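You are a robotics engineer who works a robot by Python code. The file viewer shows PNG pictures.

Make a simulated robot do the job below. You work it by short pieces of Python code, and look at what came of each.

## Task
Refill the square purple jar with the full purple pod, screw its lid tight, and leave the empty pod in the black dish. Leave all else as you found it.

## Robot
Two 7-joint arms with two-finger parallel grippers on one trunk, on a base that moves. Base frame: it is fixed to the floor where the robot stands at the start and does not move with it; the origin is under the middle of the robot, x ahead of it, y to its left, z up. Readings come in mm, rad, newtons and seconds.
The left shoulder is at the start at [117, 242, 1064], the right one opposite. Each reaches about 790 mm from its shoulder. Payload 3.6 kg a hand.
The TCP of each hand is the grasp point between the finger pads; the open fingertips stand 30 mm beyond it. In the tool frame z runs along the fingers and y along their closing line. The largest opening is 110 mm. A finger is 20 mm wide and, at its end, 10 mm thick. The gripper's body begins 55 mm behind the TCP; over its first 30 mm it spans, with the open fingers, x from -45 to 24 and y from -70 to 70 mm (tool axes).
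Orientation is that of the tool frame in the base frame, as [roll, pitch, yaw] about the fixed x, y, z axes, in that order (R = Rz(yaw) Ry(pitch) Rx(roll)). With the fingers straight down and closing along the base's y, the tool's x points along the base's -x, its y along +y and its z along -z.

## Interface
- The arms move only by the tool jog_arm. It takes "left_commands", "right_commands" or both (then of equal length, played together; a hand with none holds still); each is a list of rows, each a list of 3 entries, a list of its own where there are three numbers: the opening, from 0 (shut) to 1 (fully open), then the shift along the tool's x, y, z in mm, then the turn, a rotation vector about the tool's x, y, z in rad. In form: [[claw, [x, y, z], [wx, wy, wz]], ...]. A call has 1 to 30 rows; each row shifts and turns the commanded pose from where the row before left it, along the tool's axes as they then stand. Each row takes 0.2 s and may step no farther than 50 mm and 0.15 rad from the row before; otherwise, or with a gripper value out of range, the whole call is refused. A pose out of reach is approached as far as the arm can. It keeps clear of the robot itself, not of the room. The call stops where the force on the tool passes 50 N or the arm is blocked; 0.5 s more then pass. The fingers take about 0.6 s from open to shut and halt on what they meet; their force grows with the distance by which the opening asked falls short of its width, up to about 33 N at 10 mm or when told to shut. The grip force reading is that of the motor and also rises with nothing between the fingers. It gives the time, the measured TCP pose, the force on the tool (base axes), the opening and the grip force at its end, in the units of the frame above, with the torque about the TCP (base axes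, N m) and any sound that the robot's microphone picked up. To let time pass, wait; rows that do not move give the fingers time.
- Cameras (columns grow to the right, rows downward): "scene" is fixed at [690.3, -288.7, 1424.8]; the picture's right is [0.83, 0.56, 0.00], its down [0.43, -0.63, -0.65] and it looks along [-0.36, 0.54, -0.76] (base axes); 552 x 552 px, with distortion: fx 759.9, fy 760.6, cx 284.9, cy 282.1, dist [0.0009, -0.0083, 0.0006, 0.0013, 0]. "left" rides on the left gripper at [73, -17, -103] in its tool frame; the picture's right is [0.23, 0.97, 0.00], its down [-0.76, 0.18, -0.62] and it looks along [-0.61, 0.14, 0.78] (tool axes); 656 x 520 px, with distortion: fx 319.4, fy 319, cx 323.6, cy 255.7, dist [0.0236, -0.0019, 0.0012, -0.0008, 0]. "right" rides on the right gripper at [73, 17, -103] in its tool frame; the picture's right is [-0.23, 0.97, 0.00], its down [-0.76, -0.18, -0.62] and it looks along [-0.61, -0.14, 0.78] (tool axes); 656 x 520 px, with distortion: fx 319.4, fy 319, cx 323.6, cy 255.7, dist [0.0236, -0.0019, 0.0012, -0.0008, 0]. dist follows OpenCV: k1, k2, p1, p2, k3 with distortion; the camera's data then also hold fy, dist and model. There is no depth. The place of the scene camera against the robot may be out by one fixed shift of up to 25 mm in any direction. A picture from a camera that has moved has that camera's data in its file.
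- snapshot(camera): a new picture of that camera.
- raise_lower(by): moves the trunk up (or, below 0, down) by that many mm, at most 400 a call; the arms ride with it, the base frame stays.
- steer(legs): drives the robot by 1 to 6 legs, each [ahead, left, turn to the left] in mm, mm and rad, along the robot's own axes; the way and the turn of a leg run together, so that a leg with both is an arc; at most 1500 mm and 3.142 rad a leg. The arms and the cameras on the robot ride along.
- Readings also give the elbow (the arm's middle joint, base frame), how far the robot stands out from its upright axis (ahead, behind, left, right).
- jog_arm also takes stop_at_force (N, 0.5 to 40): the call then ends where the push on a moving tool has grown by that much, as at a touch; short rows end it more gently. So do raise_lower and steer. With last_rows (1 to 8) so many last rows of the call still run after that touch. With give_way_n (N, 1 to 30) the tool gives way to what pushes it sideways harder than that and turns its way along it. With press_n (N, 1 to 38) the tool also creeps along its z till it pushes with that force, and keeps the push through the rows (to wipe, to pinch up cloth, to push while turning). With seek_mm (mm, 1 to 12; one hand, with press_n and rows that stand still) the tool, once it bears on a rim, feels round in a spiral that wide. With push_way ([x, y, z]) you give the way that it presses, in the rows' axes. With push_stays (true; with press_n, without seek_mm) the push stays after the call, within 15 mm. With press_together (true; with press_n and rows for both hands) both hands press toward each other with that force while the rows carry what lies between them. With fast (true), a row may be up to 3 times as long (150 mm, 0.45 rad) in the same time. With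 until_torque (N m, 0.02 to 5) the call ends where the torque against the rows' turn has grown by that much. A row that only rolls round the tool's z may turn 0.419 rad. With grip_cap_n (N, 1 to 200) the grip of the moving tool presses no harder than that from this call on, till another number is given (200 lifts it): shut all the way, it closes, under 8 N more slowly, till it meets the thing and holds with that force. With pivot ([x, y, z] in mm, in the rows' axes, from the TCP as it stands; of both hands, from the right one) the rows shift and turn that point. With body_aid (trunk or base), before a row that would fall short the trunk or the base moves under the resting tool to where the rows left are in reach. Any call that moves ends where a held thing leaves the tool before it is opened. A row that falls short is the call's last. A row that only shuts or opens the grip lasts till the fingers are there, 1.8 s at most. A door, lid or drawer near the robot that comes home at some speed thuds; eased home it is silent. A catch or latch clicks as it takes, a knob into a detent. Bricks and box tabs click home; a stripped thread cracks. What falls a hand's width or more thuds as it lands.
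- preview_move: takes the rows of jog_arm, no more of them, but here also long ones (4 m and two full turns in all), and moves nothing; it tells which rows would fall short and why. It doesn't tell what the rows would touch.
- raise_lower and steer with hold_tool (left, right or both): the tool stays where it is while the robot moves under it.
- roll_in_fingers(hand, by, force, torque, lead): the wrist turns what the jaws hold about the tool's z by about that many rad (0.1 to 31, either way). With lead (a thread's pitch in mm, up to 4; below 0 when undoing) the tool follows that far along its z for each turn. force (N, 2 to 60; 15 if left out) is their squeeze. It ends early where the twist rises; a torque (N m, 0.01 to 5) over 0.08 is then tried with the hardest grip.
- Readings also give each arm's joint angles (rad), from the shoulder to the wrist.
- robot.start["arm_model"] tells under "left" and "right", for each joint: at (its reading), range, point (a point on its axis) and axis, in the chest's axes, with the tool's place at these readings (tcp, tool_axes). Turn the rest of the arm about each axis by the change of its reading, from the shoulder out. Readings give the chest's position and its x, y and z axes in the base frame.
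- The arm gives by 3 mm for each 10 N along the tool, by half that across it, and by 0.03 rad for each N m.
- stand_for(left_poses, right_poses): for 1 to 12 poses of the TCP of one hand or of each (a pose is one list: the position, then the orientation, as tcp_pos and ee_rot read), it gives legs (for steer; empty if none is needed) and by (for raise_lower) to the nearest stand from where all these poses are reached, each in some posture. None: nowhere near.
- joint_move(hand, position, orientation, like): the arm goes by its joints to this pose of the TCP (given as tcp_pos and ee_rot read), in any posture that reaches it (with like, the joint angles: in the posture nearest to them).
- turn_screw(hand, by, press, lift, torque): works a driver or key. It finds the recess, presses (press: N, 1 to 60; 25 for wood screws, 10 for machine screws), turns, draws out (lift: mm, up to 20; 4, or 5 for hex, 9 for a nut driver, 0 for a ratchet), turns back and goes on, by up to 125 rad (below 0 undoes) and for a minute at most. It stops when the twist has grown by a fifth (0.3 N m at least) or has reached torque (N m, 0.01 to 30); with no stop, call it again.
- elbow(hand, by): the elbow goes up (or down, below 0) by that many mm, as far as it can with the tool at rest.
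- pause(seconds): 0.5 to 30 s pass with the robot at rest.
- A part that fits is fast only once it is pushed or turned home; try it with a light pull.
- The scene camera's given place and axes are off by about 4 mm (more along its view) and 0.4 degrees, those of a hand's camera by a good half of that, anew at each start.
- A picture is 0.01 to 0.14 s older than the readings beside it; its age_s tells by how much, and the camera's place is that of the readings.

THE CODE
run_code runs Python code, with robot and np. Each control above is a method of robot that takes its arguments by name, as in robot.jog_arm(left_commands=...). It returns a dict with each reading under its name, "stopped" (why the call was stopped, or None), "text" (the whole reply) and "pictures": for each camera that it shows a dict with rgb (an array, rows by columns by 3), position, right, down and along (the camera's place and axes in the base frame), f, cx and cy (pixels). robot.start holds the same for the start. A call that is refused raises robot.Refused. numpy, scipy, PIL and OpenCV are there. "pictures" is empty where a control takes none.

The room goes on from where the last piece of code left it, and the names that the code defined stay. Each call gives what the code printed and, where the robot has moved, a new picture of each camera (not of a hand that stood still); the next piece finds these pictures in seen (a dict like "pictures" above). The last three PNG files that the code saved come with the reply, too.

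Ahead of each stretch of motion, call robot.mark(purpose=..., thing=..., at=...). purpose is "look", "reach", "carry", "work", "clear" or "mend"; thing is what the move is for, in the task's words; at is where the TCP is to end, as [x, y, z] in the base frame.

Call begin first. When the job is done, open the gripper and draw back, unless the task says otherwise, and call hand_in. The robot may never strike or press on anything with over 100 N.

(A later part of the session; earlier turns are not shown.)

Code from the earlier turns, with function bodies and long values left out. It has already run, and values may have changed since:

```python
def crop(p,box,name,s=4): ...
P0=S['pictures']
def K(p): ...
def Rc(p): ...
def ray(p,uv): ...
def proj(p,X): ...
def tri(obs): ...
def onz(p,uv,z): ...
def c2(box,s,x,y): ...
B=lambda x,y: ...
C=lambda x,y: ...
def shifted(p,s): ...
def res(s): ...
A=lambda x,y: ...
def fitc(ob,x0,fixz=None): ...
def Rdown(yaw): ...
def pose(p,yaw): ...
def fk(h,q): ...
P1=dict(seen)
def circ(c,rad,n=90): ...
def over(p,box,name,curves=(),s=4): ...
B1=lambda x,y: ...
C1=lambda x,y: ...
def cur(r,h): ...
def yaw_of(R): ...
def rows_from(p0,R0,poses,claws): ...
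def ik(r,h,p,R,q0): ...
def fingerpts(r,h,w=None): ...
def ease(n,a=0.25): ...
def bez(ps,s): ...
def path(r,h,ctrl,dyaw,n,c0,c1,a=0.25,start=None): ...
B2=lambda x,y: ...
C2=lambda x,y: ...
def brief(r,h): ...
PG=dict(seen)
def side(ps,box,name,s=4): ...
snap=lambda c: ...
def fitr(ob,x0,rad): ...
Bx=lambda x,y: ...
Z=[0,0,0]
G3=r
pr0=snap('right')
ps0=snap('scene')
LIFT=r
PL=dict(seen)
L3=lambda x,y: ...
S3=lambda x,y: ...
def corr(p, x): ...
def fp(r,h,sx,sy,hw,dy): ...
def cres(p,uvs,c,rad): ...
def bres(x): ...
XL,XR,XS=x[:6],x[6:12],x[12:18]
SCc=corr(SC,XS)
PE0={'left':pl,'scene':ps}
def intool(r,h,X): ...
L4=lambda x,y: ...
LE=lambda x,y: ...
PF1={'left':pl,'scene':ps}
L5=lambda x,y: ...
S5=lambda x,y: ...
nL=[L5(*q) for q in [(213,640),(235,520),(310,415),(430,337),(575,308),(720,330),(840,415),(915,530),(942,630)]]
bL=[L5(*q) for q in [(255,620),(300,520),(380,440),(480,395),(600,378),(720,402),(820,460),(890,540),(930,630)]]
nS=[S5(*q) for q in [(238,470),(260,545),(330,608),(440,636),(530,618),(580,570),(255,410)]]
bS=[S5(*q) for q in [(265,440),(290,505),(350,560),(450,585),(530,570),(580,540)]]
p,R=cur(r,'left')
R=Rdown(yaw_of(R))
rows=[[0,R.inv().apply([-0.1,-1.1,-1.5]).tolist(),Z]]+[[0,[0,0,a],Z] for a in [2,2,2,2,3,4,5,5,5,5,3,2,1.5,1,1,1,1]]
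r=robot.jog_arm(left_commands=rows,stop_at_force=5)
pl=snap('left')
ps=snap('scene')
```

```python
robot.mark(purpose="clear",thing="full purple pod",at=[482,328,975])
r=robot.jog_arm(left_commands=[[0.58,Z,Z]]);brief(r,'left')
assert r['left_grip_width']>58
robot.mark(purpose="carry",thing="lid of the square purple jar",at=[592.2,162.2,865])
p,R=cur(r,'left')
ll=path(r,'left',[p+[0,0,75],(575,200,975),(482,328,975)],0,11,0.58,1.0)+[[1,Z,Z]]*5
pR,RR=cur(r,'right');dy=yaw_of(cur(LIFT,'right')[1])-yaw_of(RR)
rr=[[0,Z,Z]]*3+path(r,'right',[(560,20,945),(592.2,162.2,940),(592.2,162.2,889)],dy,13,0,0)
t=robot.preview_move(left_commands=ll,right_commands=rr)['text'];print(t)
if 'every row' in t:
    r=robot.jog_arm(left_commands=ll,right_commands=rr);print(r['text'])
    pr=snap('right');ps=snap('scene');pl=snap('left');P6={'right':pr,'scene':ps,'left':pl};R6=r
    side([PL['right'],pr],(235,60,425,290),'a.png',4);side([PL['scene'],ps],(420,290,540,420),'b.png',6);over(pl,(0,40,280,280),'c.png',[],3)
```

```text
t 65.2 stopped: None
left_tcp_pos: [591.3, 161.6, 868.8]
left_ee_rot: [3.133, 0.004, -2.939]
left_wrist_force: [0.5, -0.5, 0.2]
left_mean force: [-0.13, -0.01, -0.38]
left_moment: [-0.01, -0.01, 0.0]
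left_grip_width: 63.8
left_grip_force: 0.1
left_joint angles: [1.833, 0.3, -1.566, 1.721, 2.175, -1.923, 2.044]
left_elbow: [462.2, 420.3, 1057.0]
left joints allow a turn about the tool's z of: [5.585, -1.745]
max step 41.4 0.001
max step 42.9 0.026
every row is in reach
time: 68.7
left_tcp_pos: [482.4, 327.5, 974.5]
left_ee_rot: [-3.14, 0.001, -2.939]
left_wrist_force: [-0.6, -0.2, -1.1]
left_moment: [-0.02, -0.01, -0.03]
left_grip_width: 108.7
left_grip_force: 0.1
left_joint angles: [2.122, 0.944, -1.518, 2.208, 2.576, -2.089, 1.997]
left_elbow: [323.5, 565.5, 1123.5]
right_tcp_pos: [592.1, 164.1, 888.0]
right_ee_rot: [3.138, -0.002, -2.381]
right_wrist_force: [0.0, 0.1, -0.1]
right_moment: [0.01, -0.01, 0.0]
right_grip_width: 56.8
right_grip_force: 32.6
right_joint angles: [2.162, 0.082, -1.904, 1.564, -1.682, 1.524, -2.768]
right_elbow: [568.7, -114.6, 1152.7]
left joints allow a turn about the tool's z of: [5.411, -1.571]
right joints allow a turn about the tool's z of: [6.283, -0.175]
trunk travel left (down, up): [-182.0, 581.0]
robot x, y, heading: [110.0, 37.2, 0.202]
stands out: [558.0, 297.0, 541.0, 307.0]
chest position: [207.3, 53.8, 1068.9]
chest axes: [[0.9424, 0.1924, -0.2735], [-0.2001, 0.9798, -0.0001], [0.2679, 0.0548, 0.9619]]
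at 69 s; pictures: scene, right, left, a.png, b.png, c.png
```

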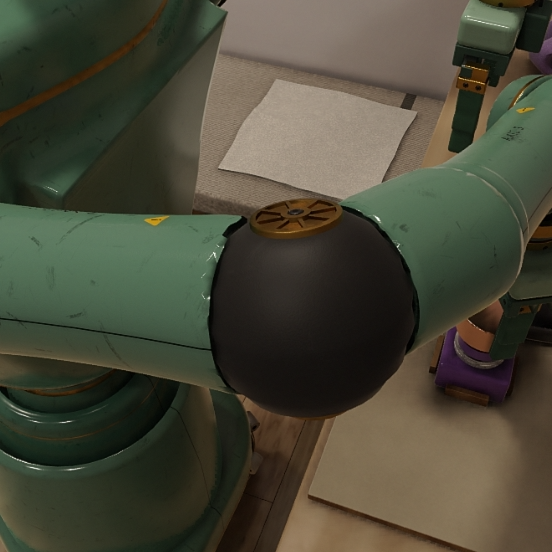

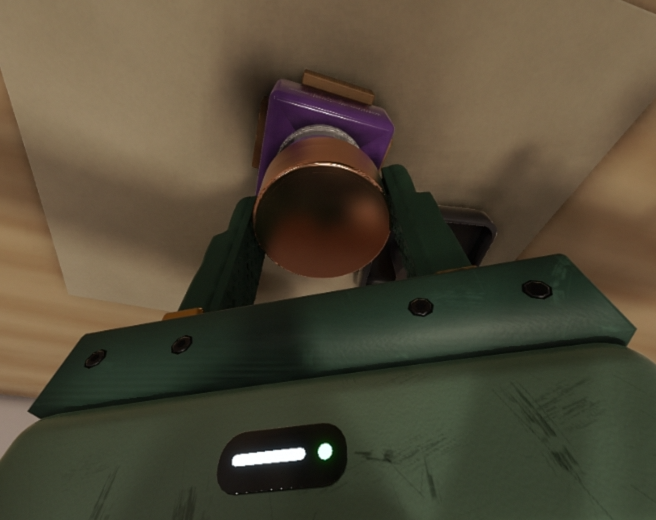

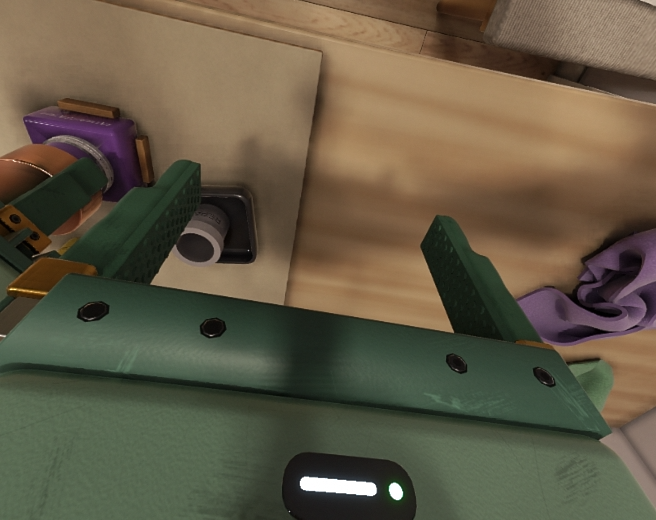

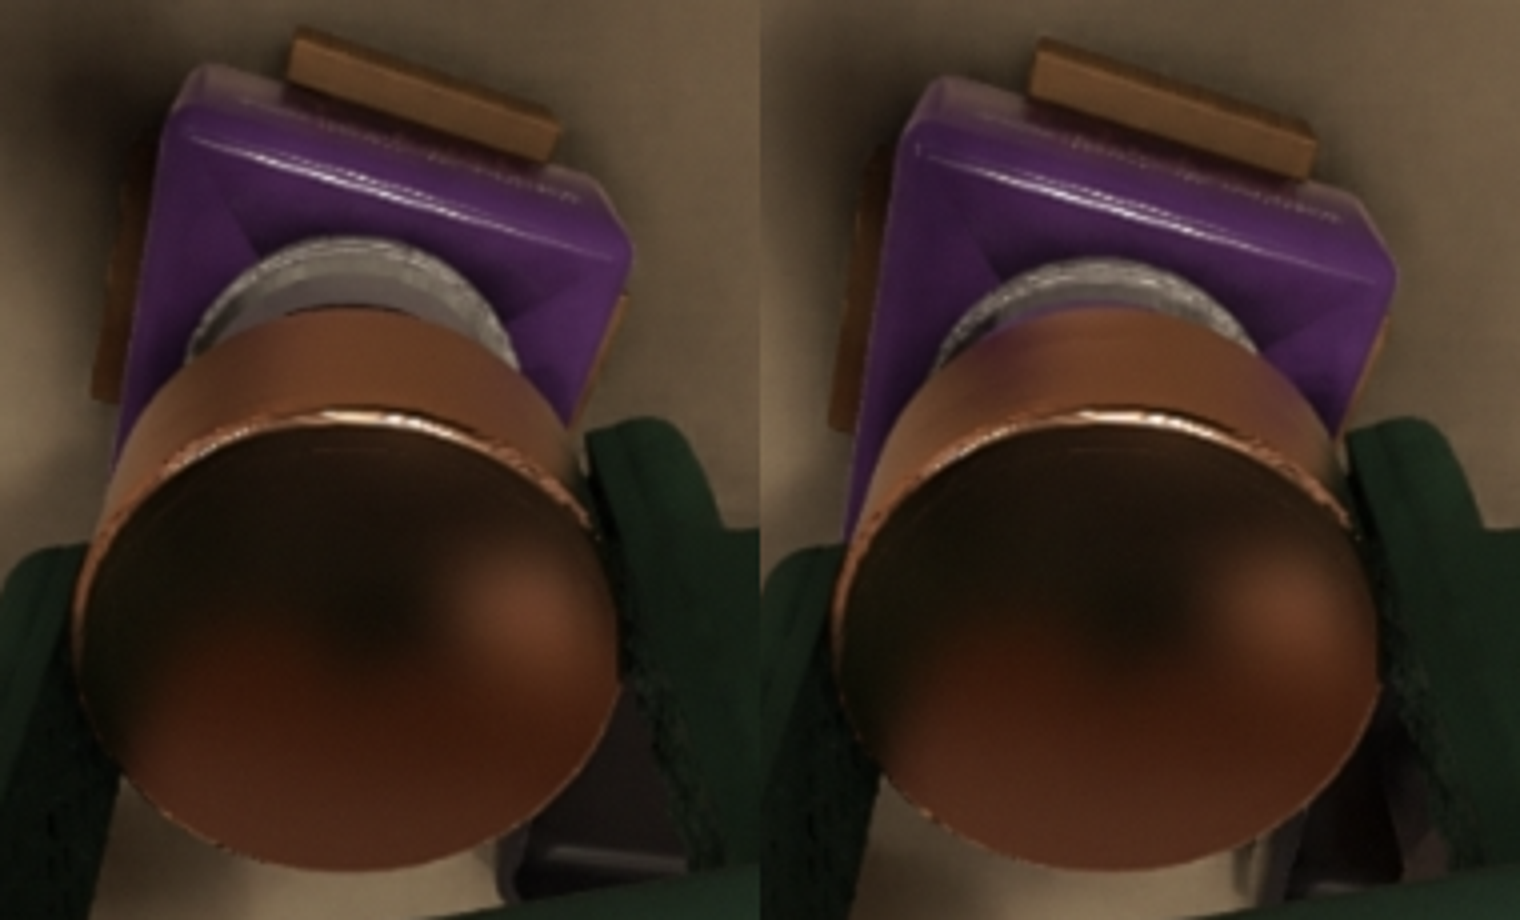

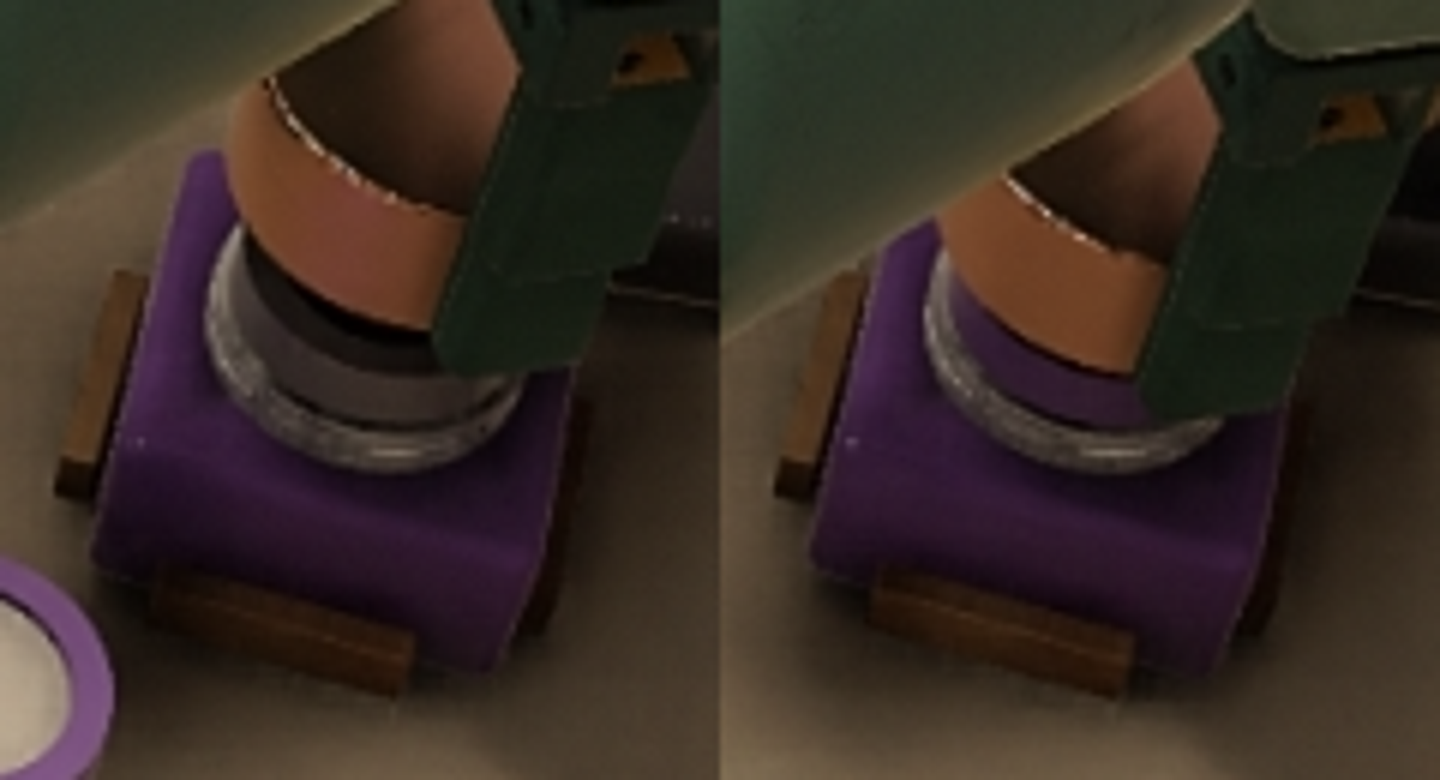

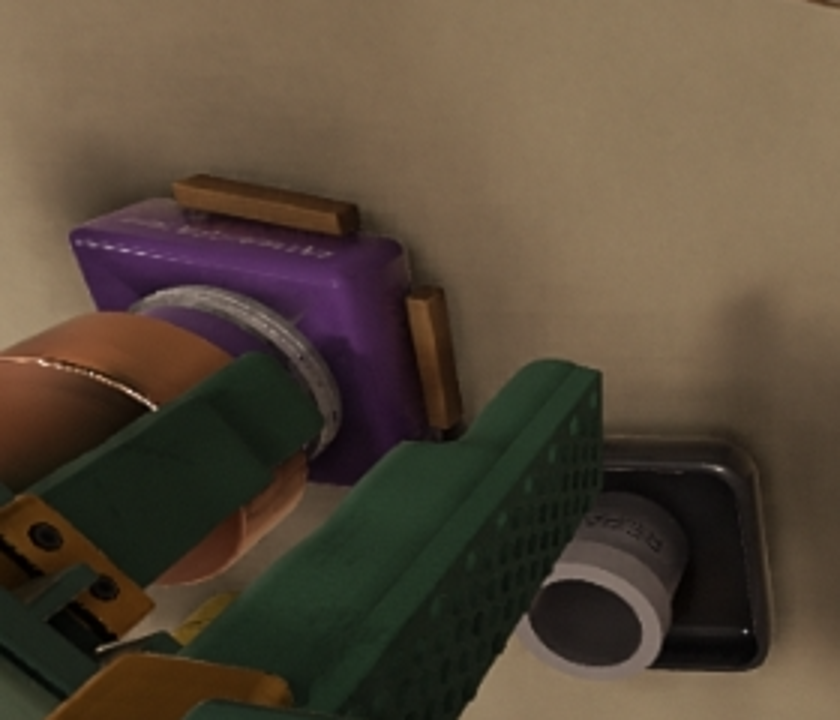

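```python
Ba=lambda x,y:(corr(PL['right'],XR),c2((235,60),4,x,y))
Bb=lambda x,y:(corr(P6['right'],XR),c2((235,60),4,x-760,y))
na=[Ba(*q) for q in [(188,350),(215,297),(275,250),(350,234),(430,252),(490,305),(517,362)]]
nb=[Bb(*q) for q in [(938,350),(970,307),(1030,268),(1100,256),(1170,270),(1225,308),(1255,348)]]
for ob,rr_,cs_ in [(na,LIFT,[Ba(186,135),Ba(612,261)]),(nb,R6,[Bb(918,152),Bb(1374,281)])]:
    c,e=fitc(ob,[592,162,828,25],828);p,R=cur(rr_,'right');tip=p+R.apply([0,0,35])
    print(c,e,'rel lid rim',(c[:2]-tip[:2]).round(1),[ (onz(*o,823)[:2]-tip[:2]).round(1) for o in cs_])
```

```text
[592.2 159.5 832.   24.2] 0.08 rel lid rim [-0.1 -2.7] [array([-19.2, -38.6]), array([-34.8,  18. ])]
[593.5 160.7 828.1  23.9] 0.08 rel lid rim [ 1.5 -3.4] [array([-17.4, -39.5]), array([-33.3,  17.7])]
at 69 s; pictures: none, as the robot has not moved
```

```python
p,R=cur(G3,'right');tip=p+R.apply([0,0,35])
ref=(onz(corr(pr0,XR),c2((235,70),4,158,172),823)[:2]-tip[:2]);print('engaged ref',ref)
dxy=0.5*np.clip(np.array([-17.4,-39.5])-ref,-2.5,2.5)+0.5*np.array([1.2,-0.9]);print(dxy)
p,R=cur(r,'right');R=Rdown(yaw_of(R))
rows=[[0,R.inv().apply([dxy[0],dxy[1],-3]).tolist(),Z]]+[[0,[0,0,a],Z] for a in [4,4,3,2,2,1.5,1.5,1.5,1.5,1.5,1.5]]
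r=robot.jog_arm(right_commands=rows,stop_at_force=4);brief(r,'right');H0=r
pr=snap('right');ps=snap('scene')
side([pr0,pr],(235,70,425,290),'a.png',4);side([ps0,ps],(410,310,540,430),'b.png',5)
```

```text
engaged ref [-18.914 -37.493]
[ 1.357 -1.454]
t 71.8 stopped: stopped in row 12 (right hand): the force on the tool changed by as much as was asked; the commanded pose now lies on the row's line, as far along as the tool got
right_tcp_pos: [592.0, 162.1, 864.5]
right_ee_rot: [3.138, -0.002, -2.373]
right_wrist_force: [-2.2, -0.6, 1.9]
right_moment: [0.0, -0.03, 0.0]
right_grip_width: 56.8
right_grip_force: 33.1
right_joint angles: [2.119, 0.08, -1.927, 1.569, -1.709, 1.482, -2.747]
right_elbow: [571.0, -115.2, 1135.2]
right joints allow a turn about the tool's z of: [6.283, -0.175]
stopped in row 12 (right hand): the force on the tool changed by as much as was asked; the commanded pose now lies on the row's line, as far along as the tool got
at 72 s; pictures: scene, right, a.png, b.png
```

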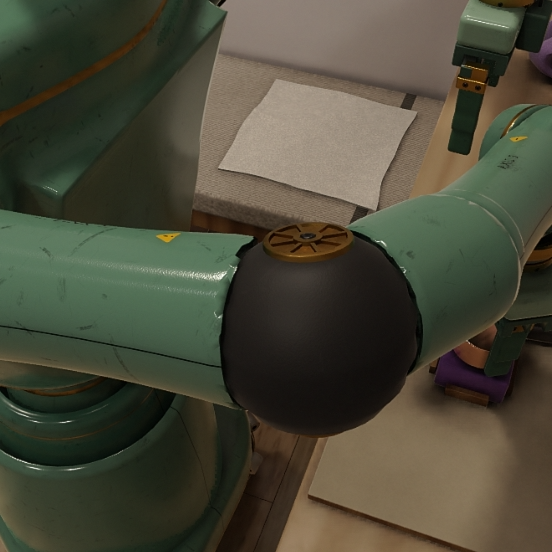

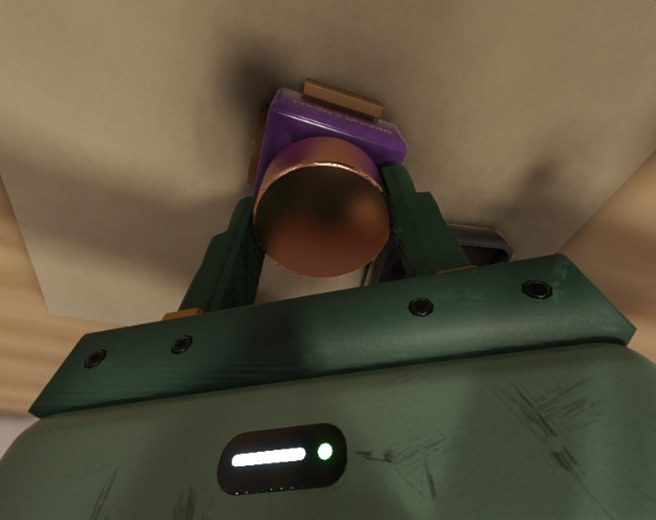

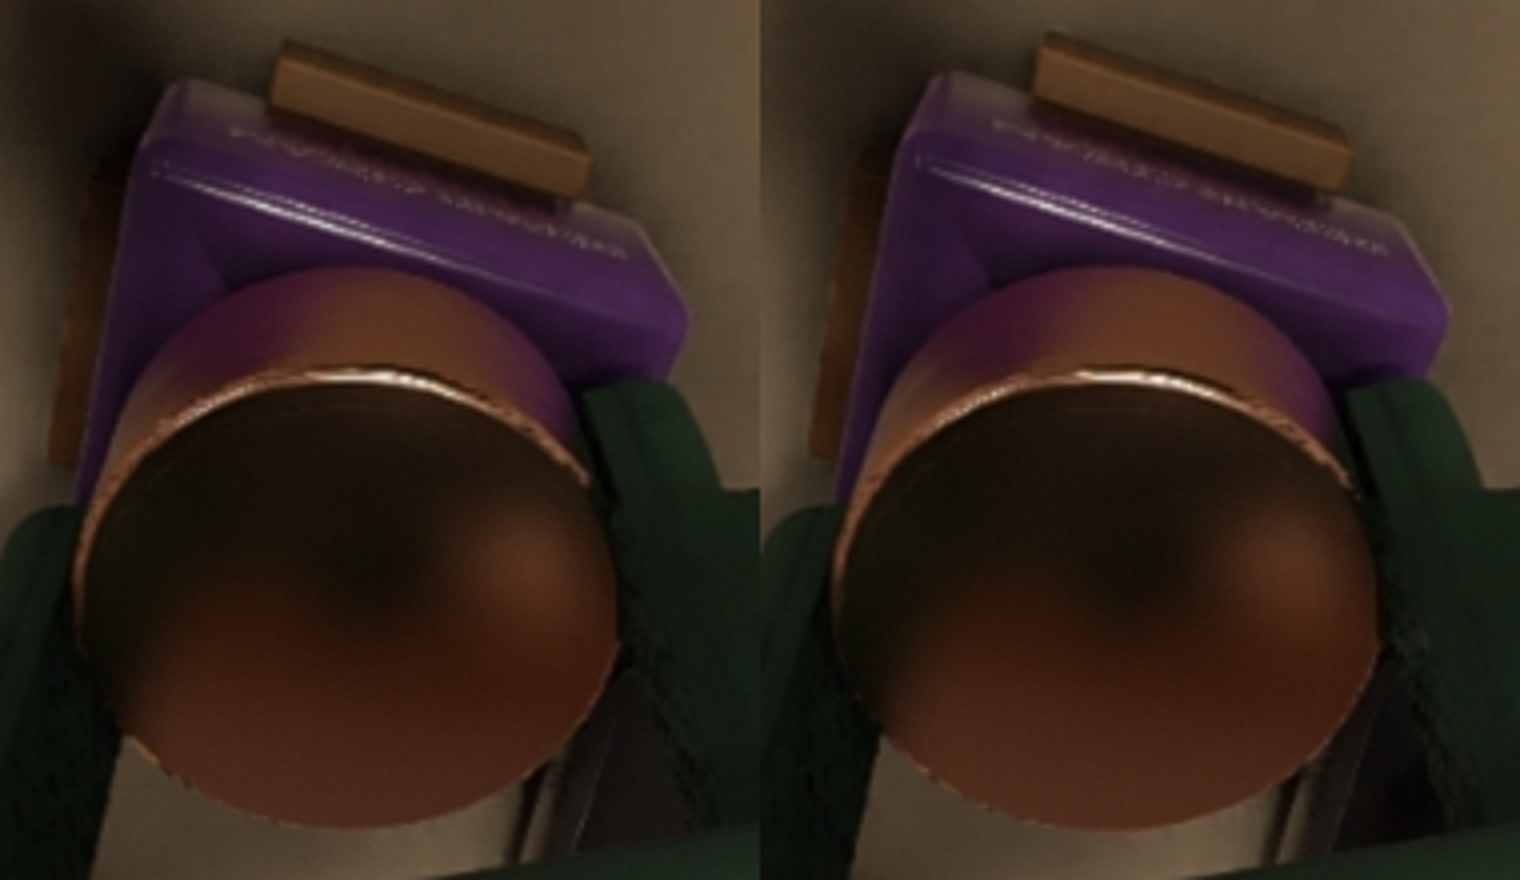

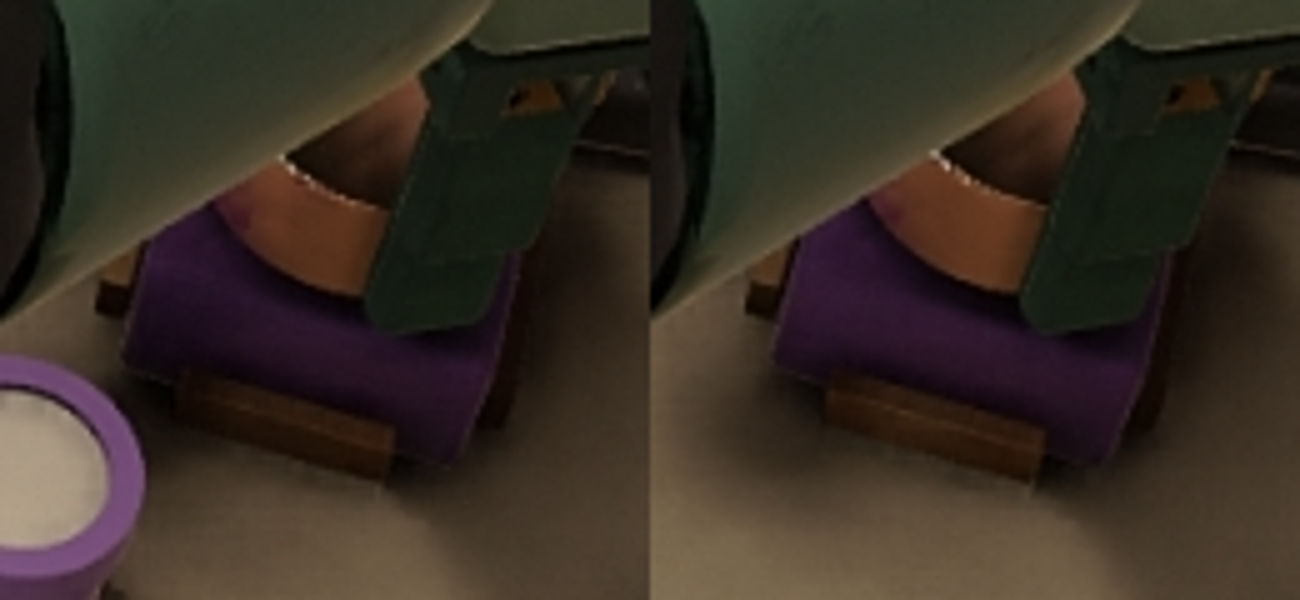

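```python
robot.mark(purpose="work",thing="lid of the square purple jar",at=[592,162,859])
rows=[[0,Z,[0,0,a]] for a in [0.14,0.24]+[0.33]*16+[0.2]]
print(sum(x[2][2] for x in rows))
r=robot.jog_arm(right_commands=rows,press_n=5,until_torque=0.5);brief(r,'right');H1=r
pr=snap('right');pl=snap('left')
side([PG['right'],pr],(225,70,425,290),'a.png',4);over(pl,(0,40,280,280),'c.png',[],3)
```

```text
5.86
t 76.1 stopped: None
right_tcp_pos: [592.9, 161.9, 862.1]
right_ee_rot: [3.138, -0.001, -1.954]
right_wrist_force: [-3.6, 0.1, 3.3]
right_moment: [0.05, -0.02, 0.03]
right_grip_width: 56.8
right_grip_force: 32.8
right_joint angles: [1.803, 0.134, -1.555, 1.569, -2.234, 1.922, 2.969]
right_elbow: [584.3, -128.5, 1048.5]
right joints allow a turn about the tool's z of: [0.349, -6.109]
at 76 s; pictures: scene, right, a.png, c.png
```

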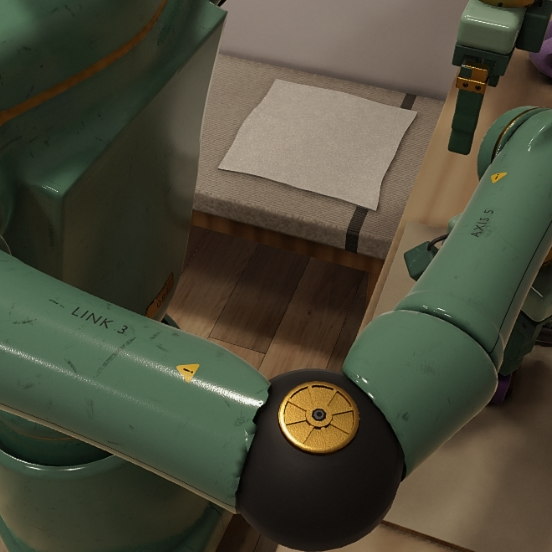

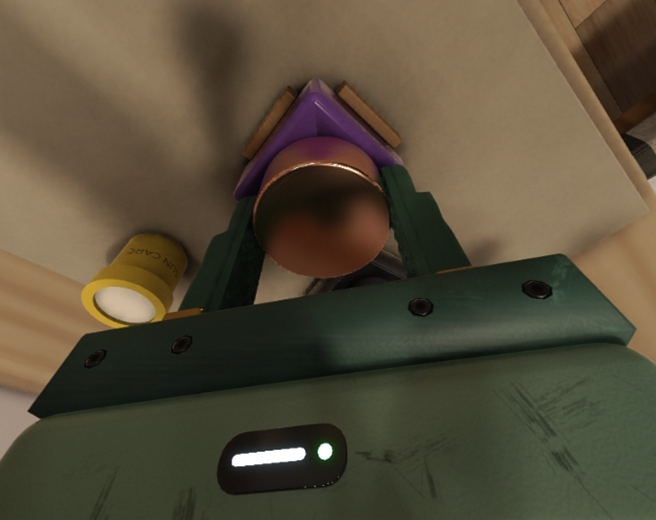

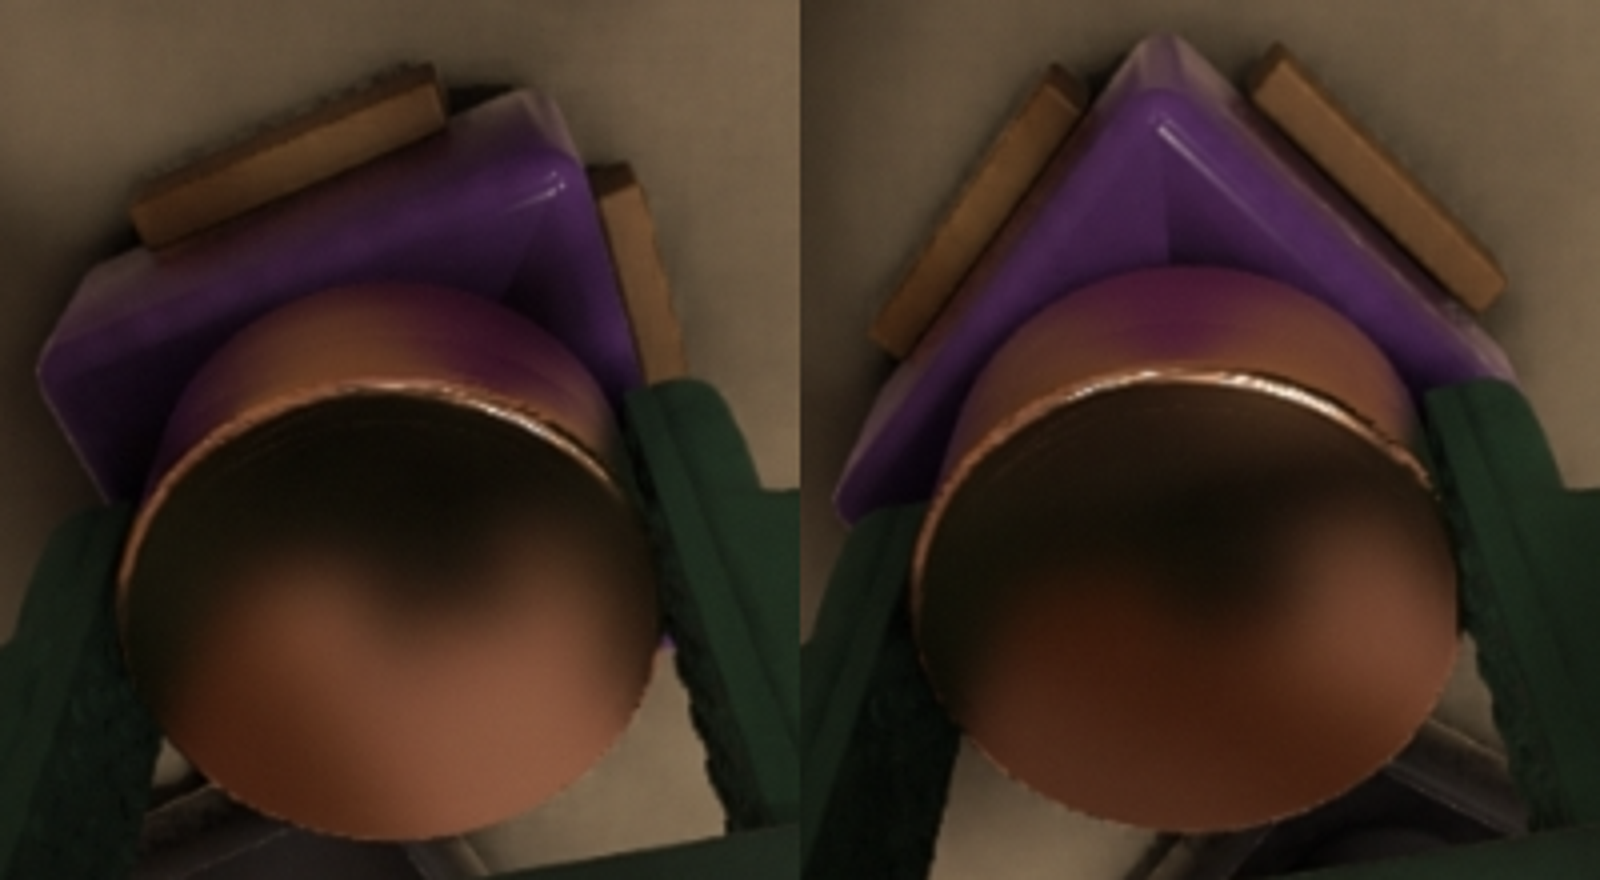

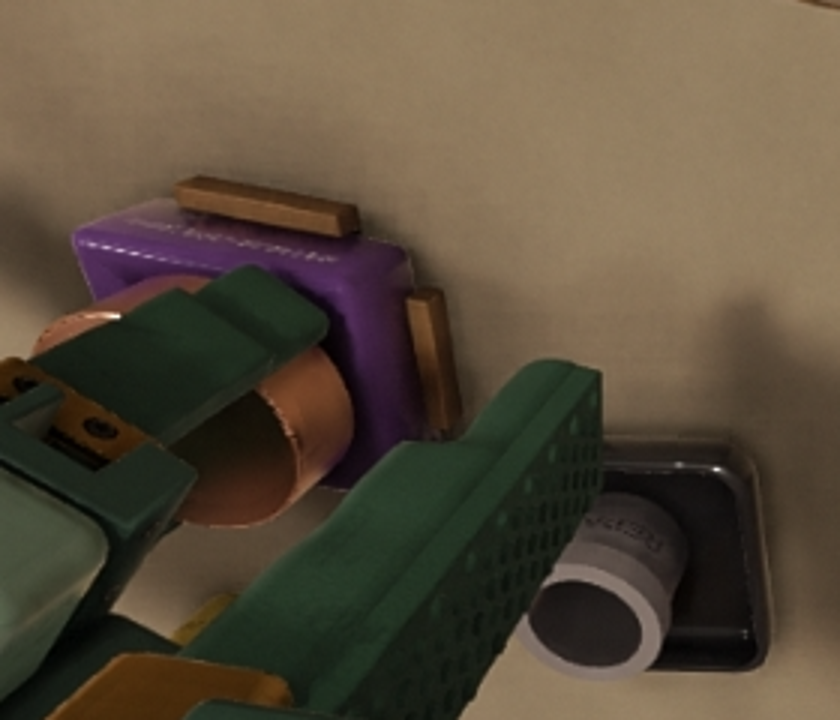

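```python
p,R=cur(r,'right')
rows=[[0.62,R.inv().apply([-0.6,0,0.8]).tolist(),Z],[0.62,Z,[0,0,-0.05]]]+[[0.62,Z,[0,0,-a]] for a in [0.25]+[0.4]*13+[0.25]]+[[0,Z,Z]]
rows=[[0.62,Z,Z]]+[[0.62,R.inv().apply([-0.6,0,0.8]).tolist(),[0,0,-0.14]]]+[[0.62,Z,[0,0,-a]] for a in [0.41]*13+[0.28]]+[[0,Z,Z]]
r=robot.jog_arm(right_commands=rows);brief(r,'right');H2=r
if r['stopped'] is None and 55<r['right_grip_width']<58:
    rows=[[0,Z,[0,0,a]] for a in [0.2]+[0.33]*8+[0.22]+[0.14]*19]
    r=robot.jog_arm(right_commands=rows,press_n=4,until_torque=0.6);brief(r,'right');H3=r
pl=snap('left');over(pl,(0,40,280,280),'c.png',[],3)
```

```text
t 80.8 stopped: None
right_tcp_pos: [592.5, 163.9, 860.4]
right_ee_rot: [3.14, -0.004, -2.484]
right_wrist_force: [-0.9, -2.1, -0.1]
right_moment: [-0.05, -0.01, -0.03]
right_grip_width: 56.8
right_grip_force: 32.7
right_joint angles: [2.124, 0.072, -1.948, 1.566, -1.691, 1.457, -2.628]
right_elbow: [572.3, -112.8, 1139.0]
right joints allow a turn about the tool's z of: [6.109, -0.349]
t 87.0 stopped: None
right_tcp_pos: [592.5, 163.2, 855.9]
right_ee_rot: [3.136, -0.003, -1.922]
right_wrist_force: [-3.2, -1.6, 4.4]
right_moment: [-0.03, 0.02, 0.01]
right_grip_width: 56.8
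right_grip_force: 33.2
right_joint angles: [1.834, 0.129, -1.607, 1.564, -2.168, 1.855, 2.969]
right_elbow: [579.7, -126.3, 1060.7]
right joints allow a turn about the tool's z of: [0.349, -6.109]
at 87 s; pictures: scene, right, c.png
```

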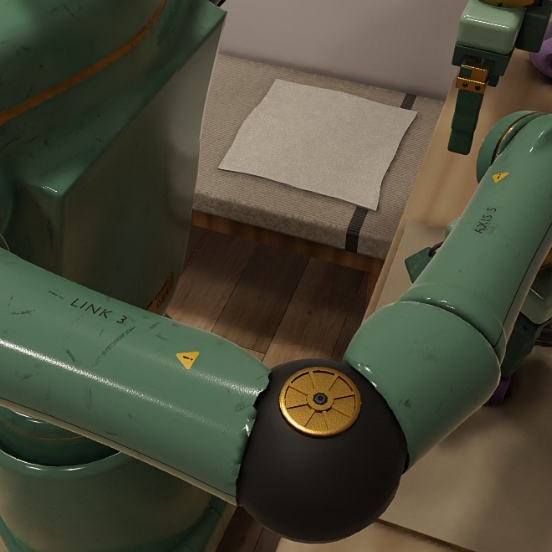

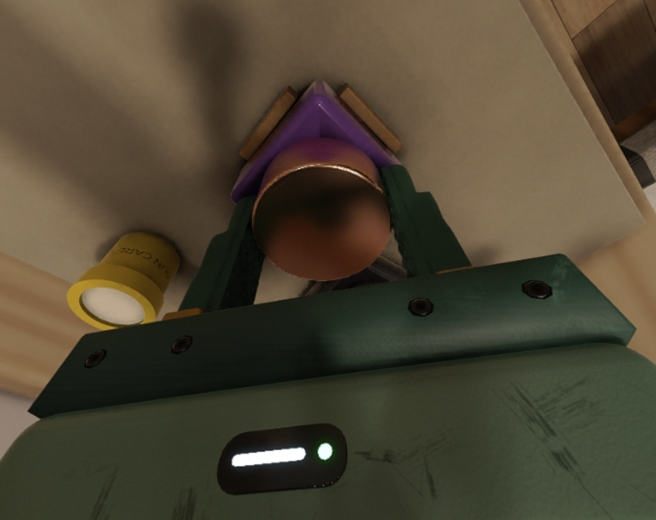

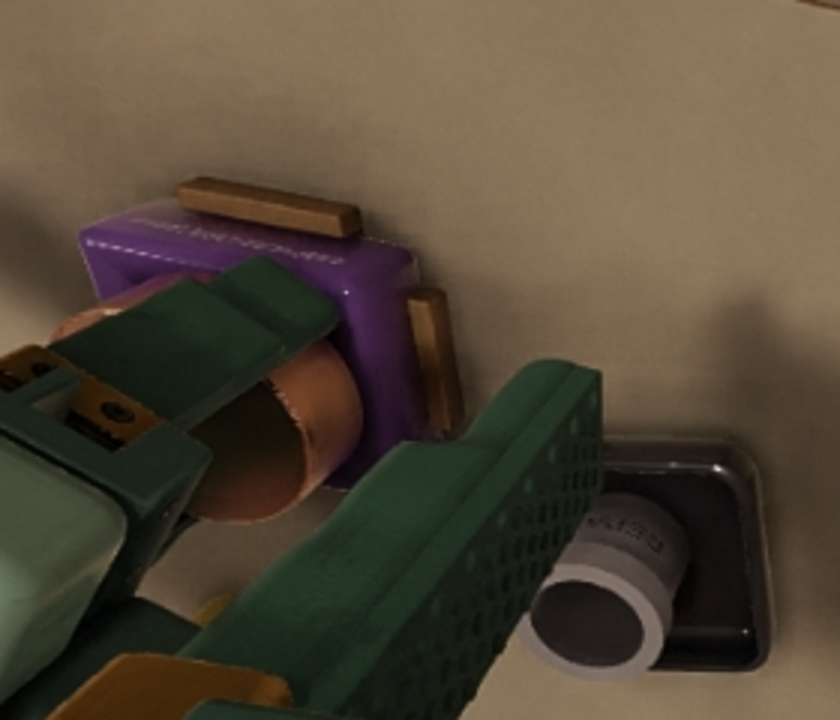

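```python
p,R=cur(r,'right')
rows=[[0.62,Z,Z]]+[[0.62,R.inv().apply([-0.7,-1.0,4.5]).tolist(),[0,0,-0.14]]]+[[0.62,Z,[0,0,-a]] for a in [0.4]*8+[0.26]]+[[0,Z,Z]]
r=robot.jog_arm(right_commands=rows);brief(r,'right');H4=r
if r['stopped'] is None and 55<r['right_grip_width']<58:
    rows=[[0,Z,[0,0,0.125]]]*28
    r=robot.jog_arm(right_commands=rows,press_n=4,until_torque=0.7);brief(r,'right');H5=r
pl=snap('left');over(pl,(0,40,280,280),'c.png',[],3)
```

```text
t 90.8 stopped: None
right_tcp_pos: [592.1, 161.5, 858.7]
right_ee_rot: [3.142, 0.001, 1.676]
right_wrist_force: [1.1, 0.2, 1.5]
right_moment: [0.01, -0.02, 0.05]
right_grip_width: 57.3
right_grip_force: 33.6
right_joint angles: [2.07, 0.091, -1.883, 1.571, -1.789, 1.531, -0.511]
right_elbow: [573.3, -116.5, 1122.0]
right joints allow a turn about the tool's z of: [4.014, -2.443]
t 93.3 stopped: stopped in row 10 (right hand): the torque grew by the amount asked; the commanded pose is now the measured one
right_tcp_pos: [592.5, 161.7, 858.4]
right_ee_rot: [-3.141, 0.0, 0.629]
right_wrist_force: [0.4, -0.3, 2.4]
right_moment: [-0.04, -0.05, -0.14]
right_grip_width: 56.8
right_grip_force: 32.0
right_joint angles: [2.023, 0.103, -1.829, 1.569, -1.862, 1.593, 0.524]
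right_elbow: [574.6, -119.0, 1111.4]
right joints allow a turn about the tool's z of: [2.967, -3.491]
stopped in row 10 (right hand): the torque grew by the amount asked; the commanded pose is now the measured one
at 93 s; pictures: scene, right, c.png
```

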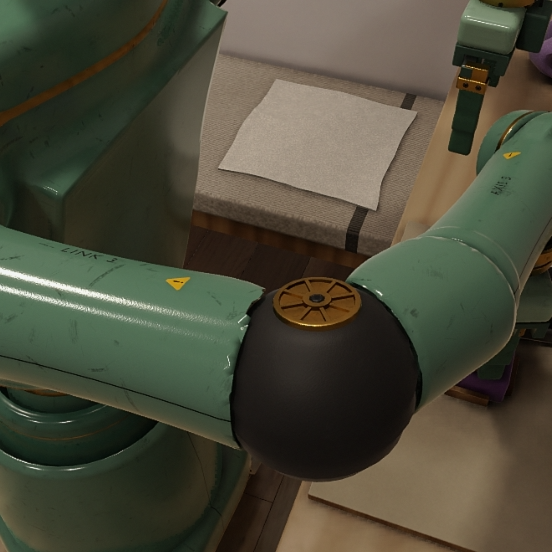

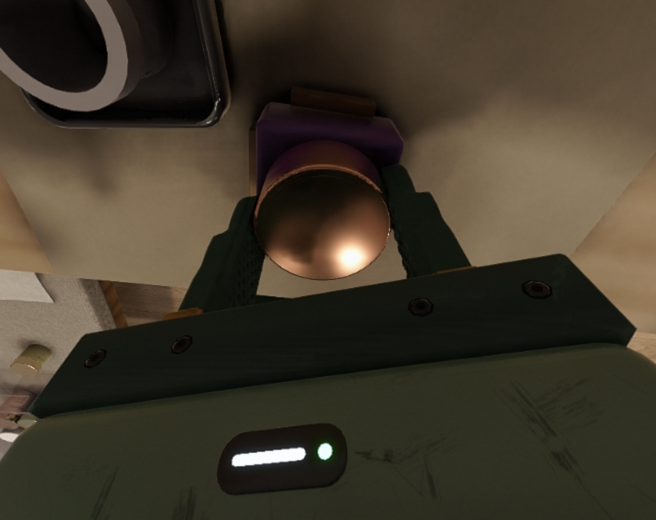

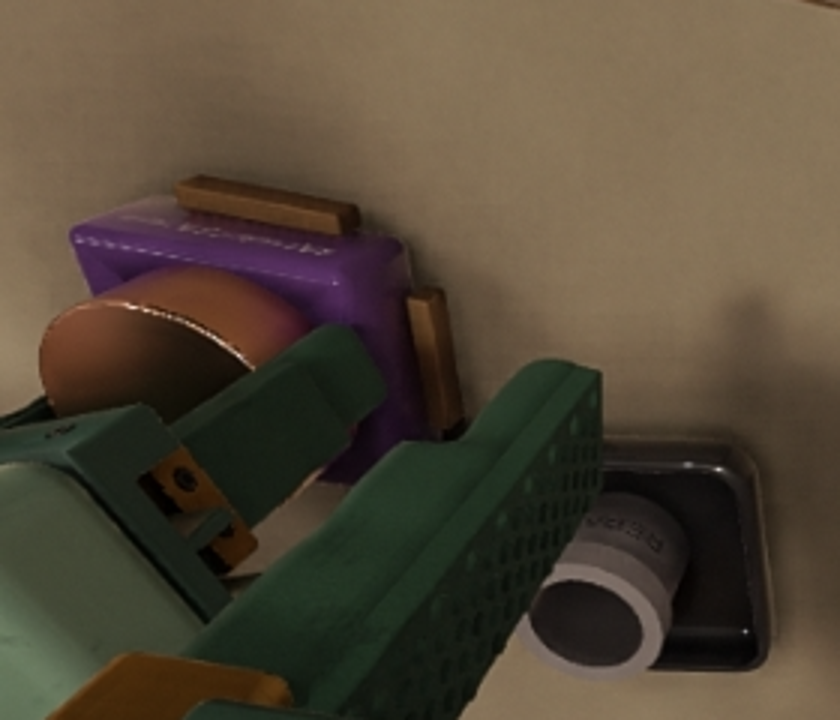

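```python
r=robot.jog_arm(right_commands=[[0,Z,[0,0,0.03]]]*12,press_n=4,until_torque=1.1);brief(r,'right');H6=r
pl=snap('left');over(pl,(0,40,280,280),'c.png',[],3)
```

```text
t 97.0 stopped: stopped in row 10 (right hand): the torque grew by the amount asked; the commanded pose is now the measured one
right_tcp_pos: [591.9, 161.5, 858.4]
right_ee_rot: [3.141, -0.001, 0.405]
right_wrist_force: [-1.3, -1.3, 1.6]
right_moment: [-0.02, 0.0, 0.03]
right_grip_width: 56.0
right_grip_force: 29.8
right_joint angles: [2.012, 0.108, -1.815, 1.573, -1.883, 1.607, 0.745]
right_elbow: [577.4, -122.1, 1108.9]
right joints allow a turn about the tool's z of: [2.618, -3.665]
stopped in row 10 (right hand): the torque grew by the amount asked; the commanded pose is now the measured one
at 97 s; pictures: scene, right, c.png
```

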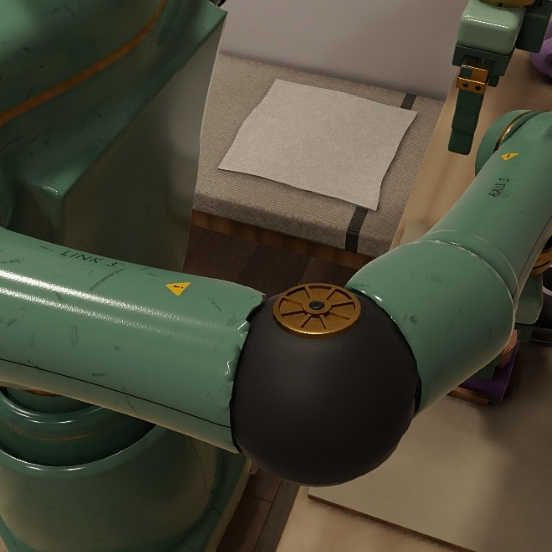

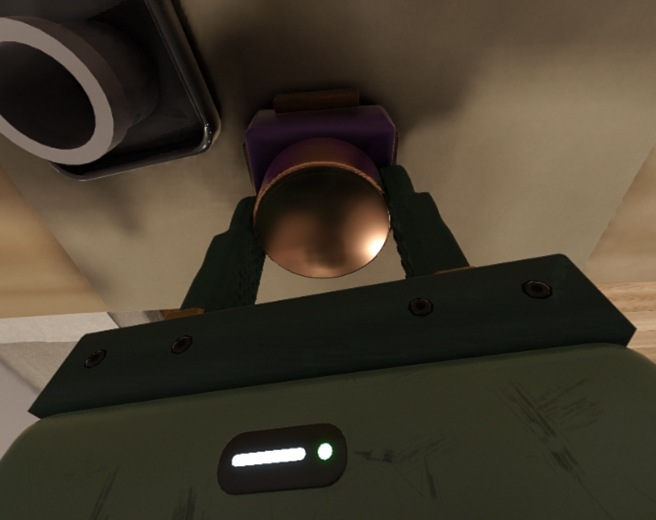

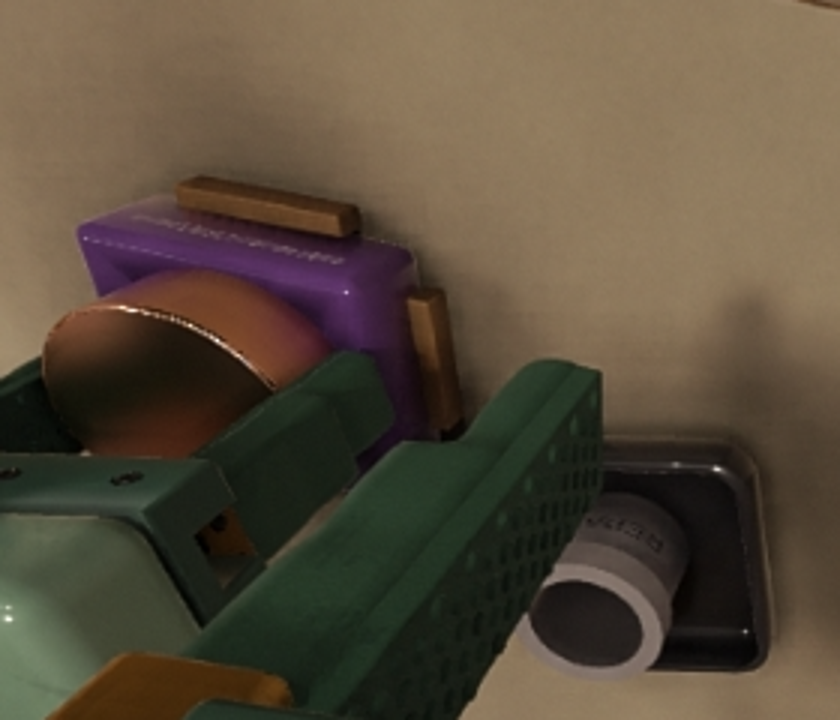

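```python
robot.mark(purpose="clear",thing="lid of the square purple jar",at=[510,-100,970])
r=robot.jog_arm(right_commands=[[0.7,Z,Z]]);brief(r,'right')
assert r['right_grip_width']>68
p,R=cur(r,'right')
rr=path(r,'right',[p+[0,0,90],(570,60,975),(510,-100,970)],0,13,0.7,1.0)
t=robot.preview_move(right_commands=rr)['text'];print(t)
if 'every row' in t:
    r=robot.jog_arm(right_commands=rr);print(r['text'])
    ps=snap('scene');pl=snap('left')
    side([P0['scene'],ps],(400,250,552,430),'a.png',5);side([P1['left'],pl],(0,80,270,280),'b.png',3)
```

```text
t 97.6 stopped: None
right_tcp_pos: [592.1, 161.4, 858.3]
right_ee_rot: [3.141, 0.0, 0.405]
right_wrist_force: [0.0, 0.3, -0.3]
right_mean force: [-0.42, -0.09, 0.5]
right_moment: [-0.01, 0.02, -0.02]
right_grip_width: 77.1
right_grip_force: 0.0
right_joint angles: [2.012, 0.108, -1.815, 1.573, -1.883, 1.607, 0.744]
right_elbow: [577.4, -122.1, 1108.9]
right joints allow a turn about the tool's z of: [2.618, -3.665]
max step 43.8 0.0
every row is in reach
time: 101.3
left_tcp_pos: [482.4, 327.4, 974.5]
left_ee_rot: [-3.14, 0.001, -2.939]
left_wrist_force: [-0.2, -0.1, 0.0]
left_moment: [0.01, -0.03, -0.01]
left_grip_width: 108.7
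left_grip_force: 0.1
left_joint angles: [2.122, 0.944, -1.518, 2.208, 2.576, -2.089, 1.997]
left_elbow: [323.5, 565.5, 1123.5]
right_tcp_pos: [512.2, -99.8, 969.8]
right_ee_rot: [3.14, -0.001, 0.405]
right_wrist_force: [0.5, -0.1, -0.3]
right_moment: [0.0, -0.03, -0.02]
right_grip_width: 108.0
right_grip_force: 0.2
right_joint angles: [2.374, 1.007, -1.742, 2.417, -1.785, 1.881, 0.578]
right_elbow: [487.6, -386.7, 1154.0]
right joints allow a turn about the tool's z of: [2.443, -3.491]
trunk travel left (down, up): [-182.0, 581.0]
robot x, y, heading: [110.0, 37.2, 0.202]
stands out: [480.0, 297.0, 541.0, 555.0]
chest position: [206.1, 55.2, 1067.8]
chest axes: [[0.9425, 0.1924, -0.2734], [-0.2, 0.9798, 0.0], [0.2679, 0.0547, 0.9619]]
at 101 s; pictures: scene, right, a.png, b.png
```

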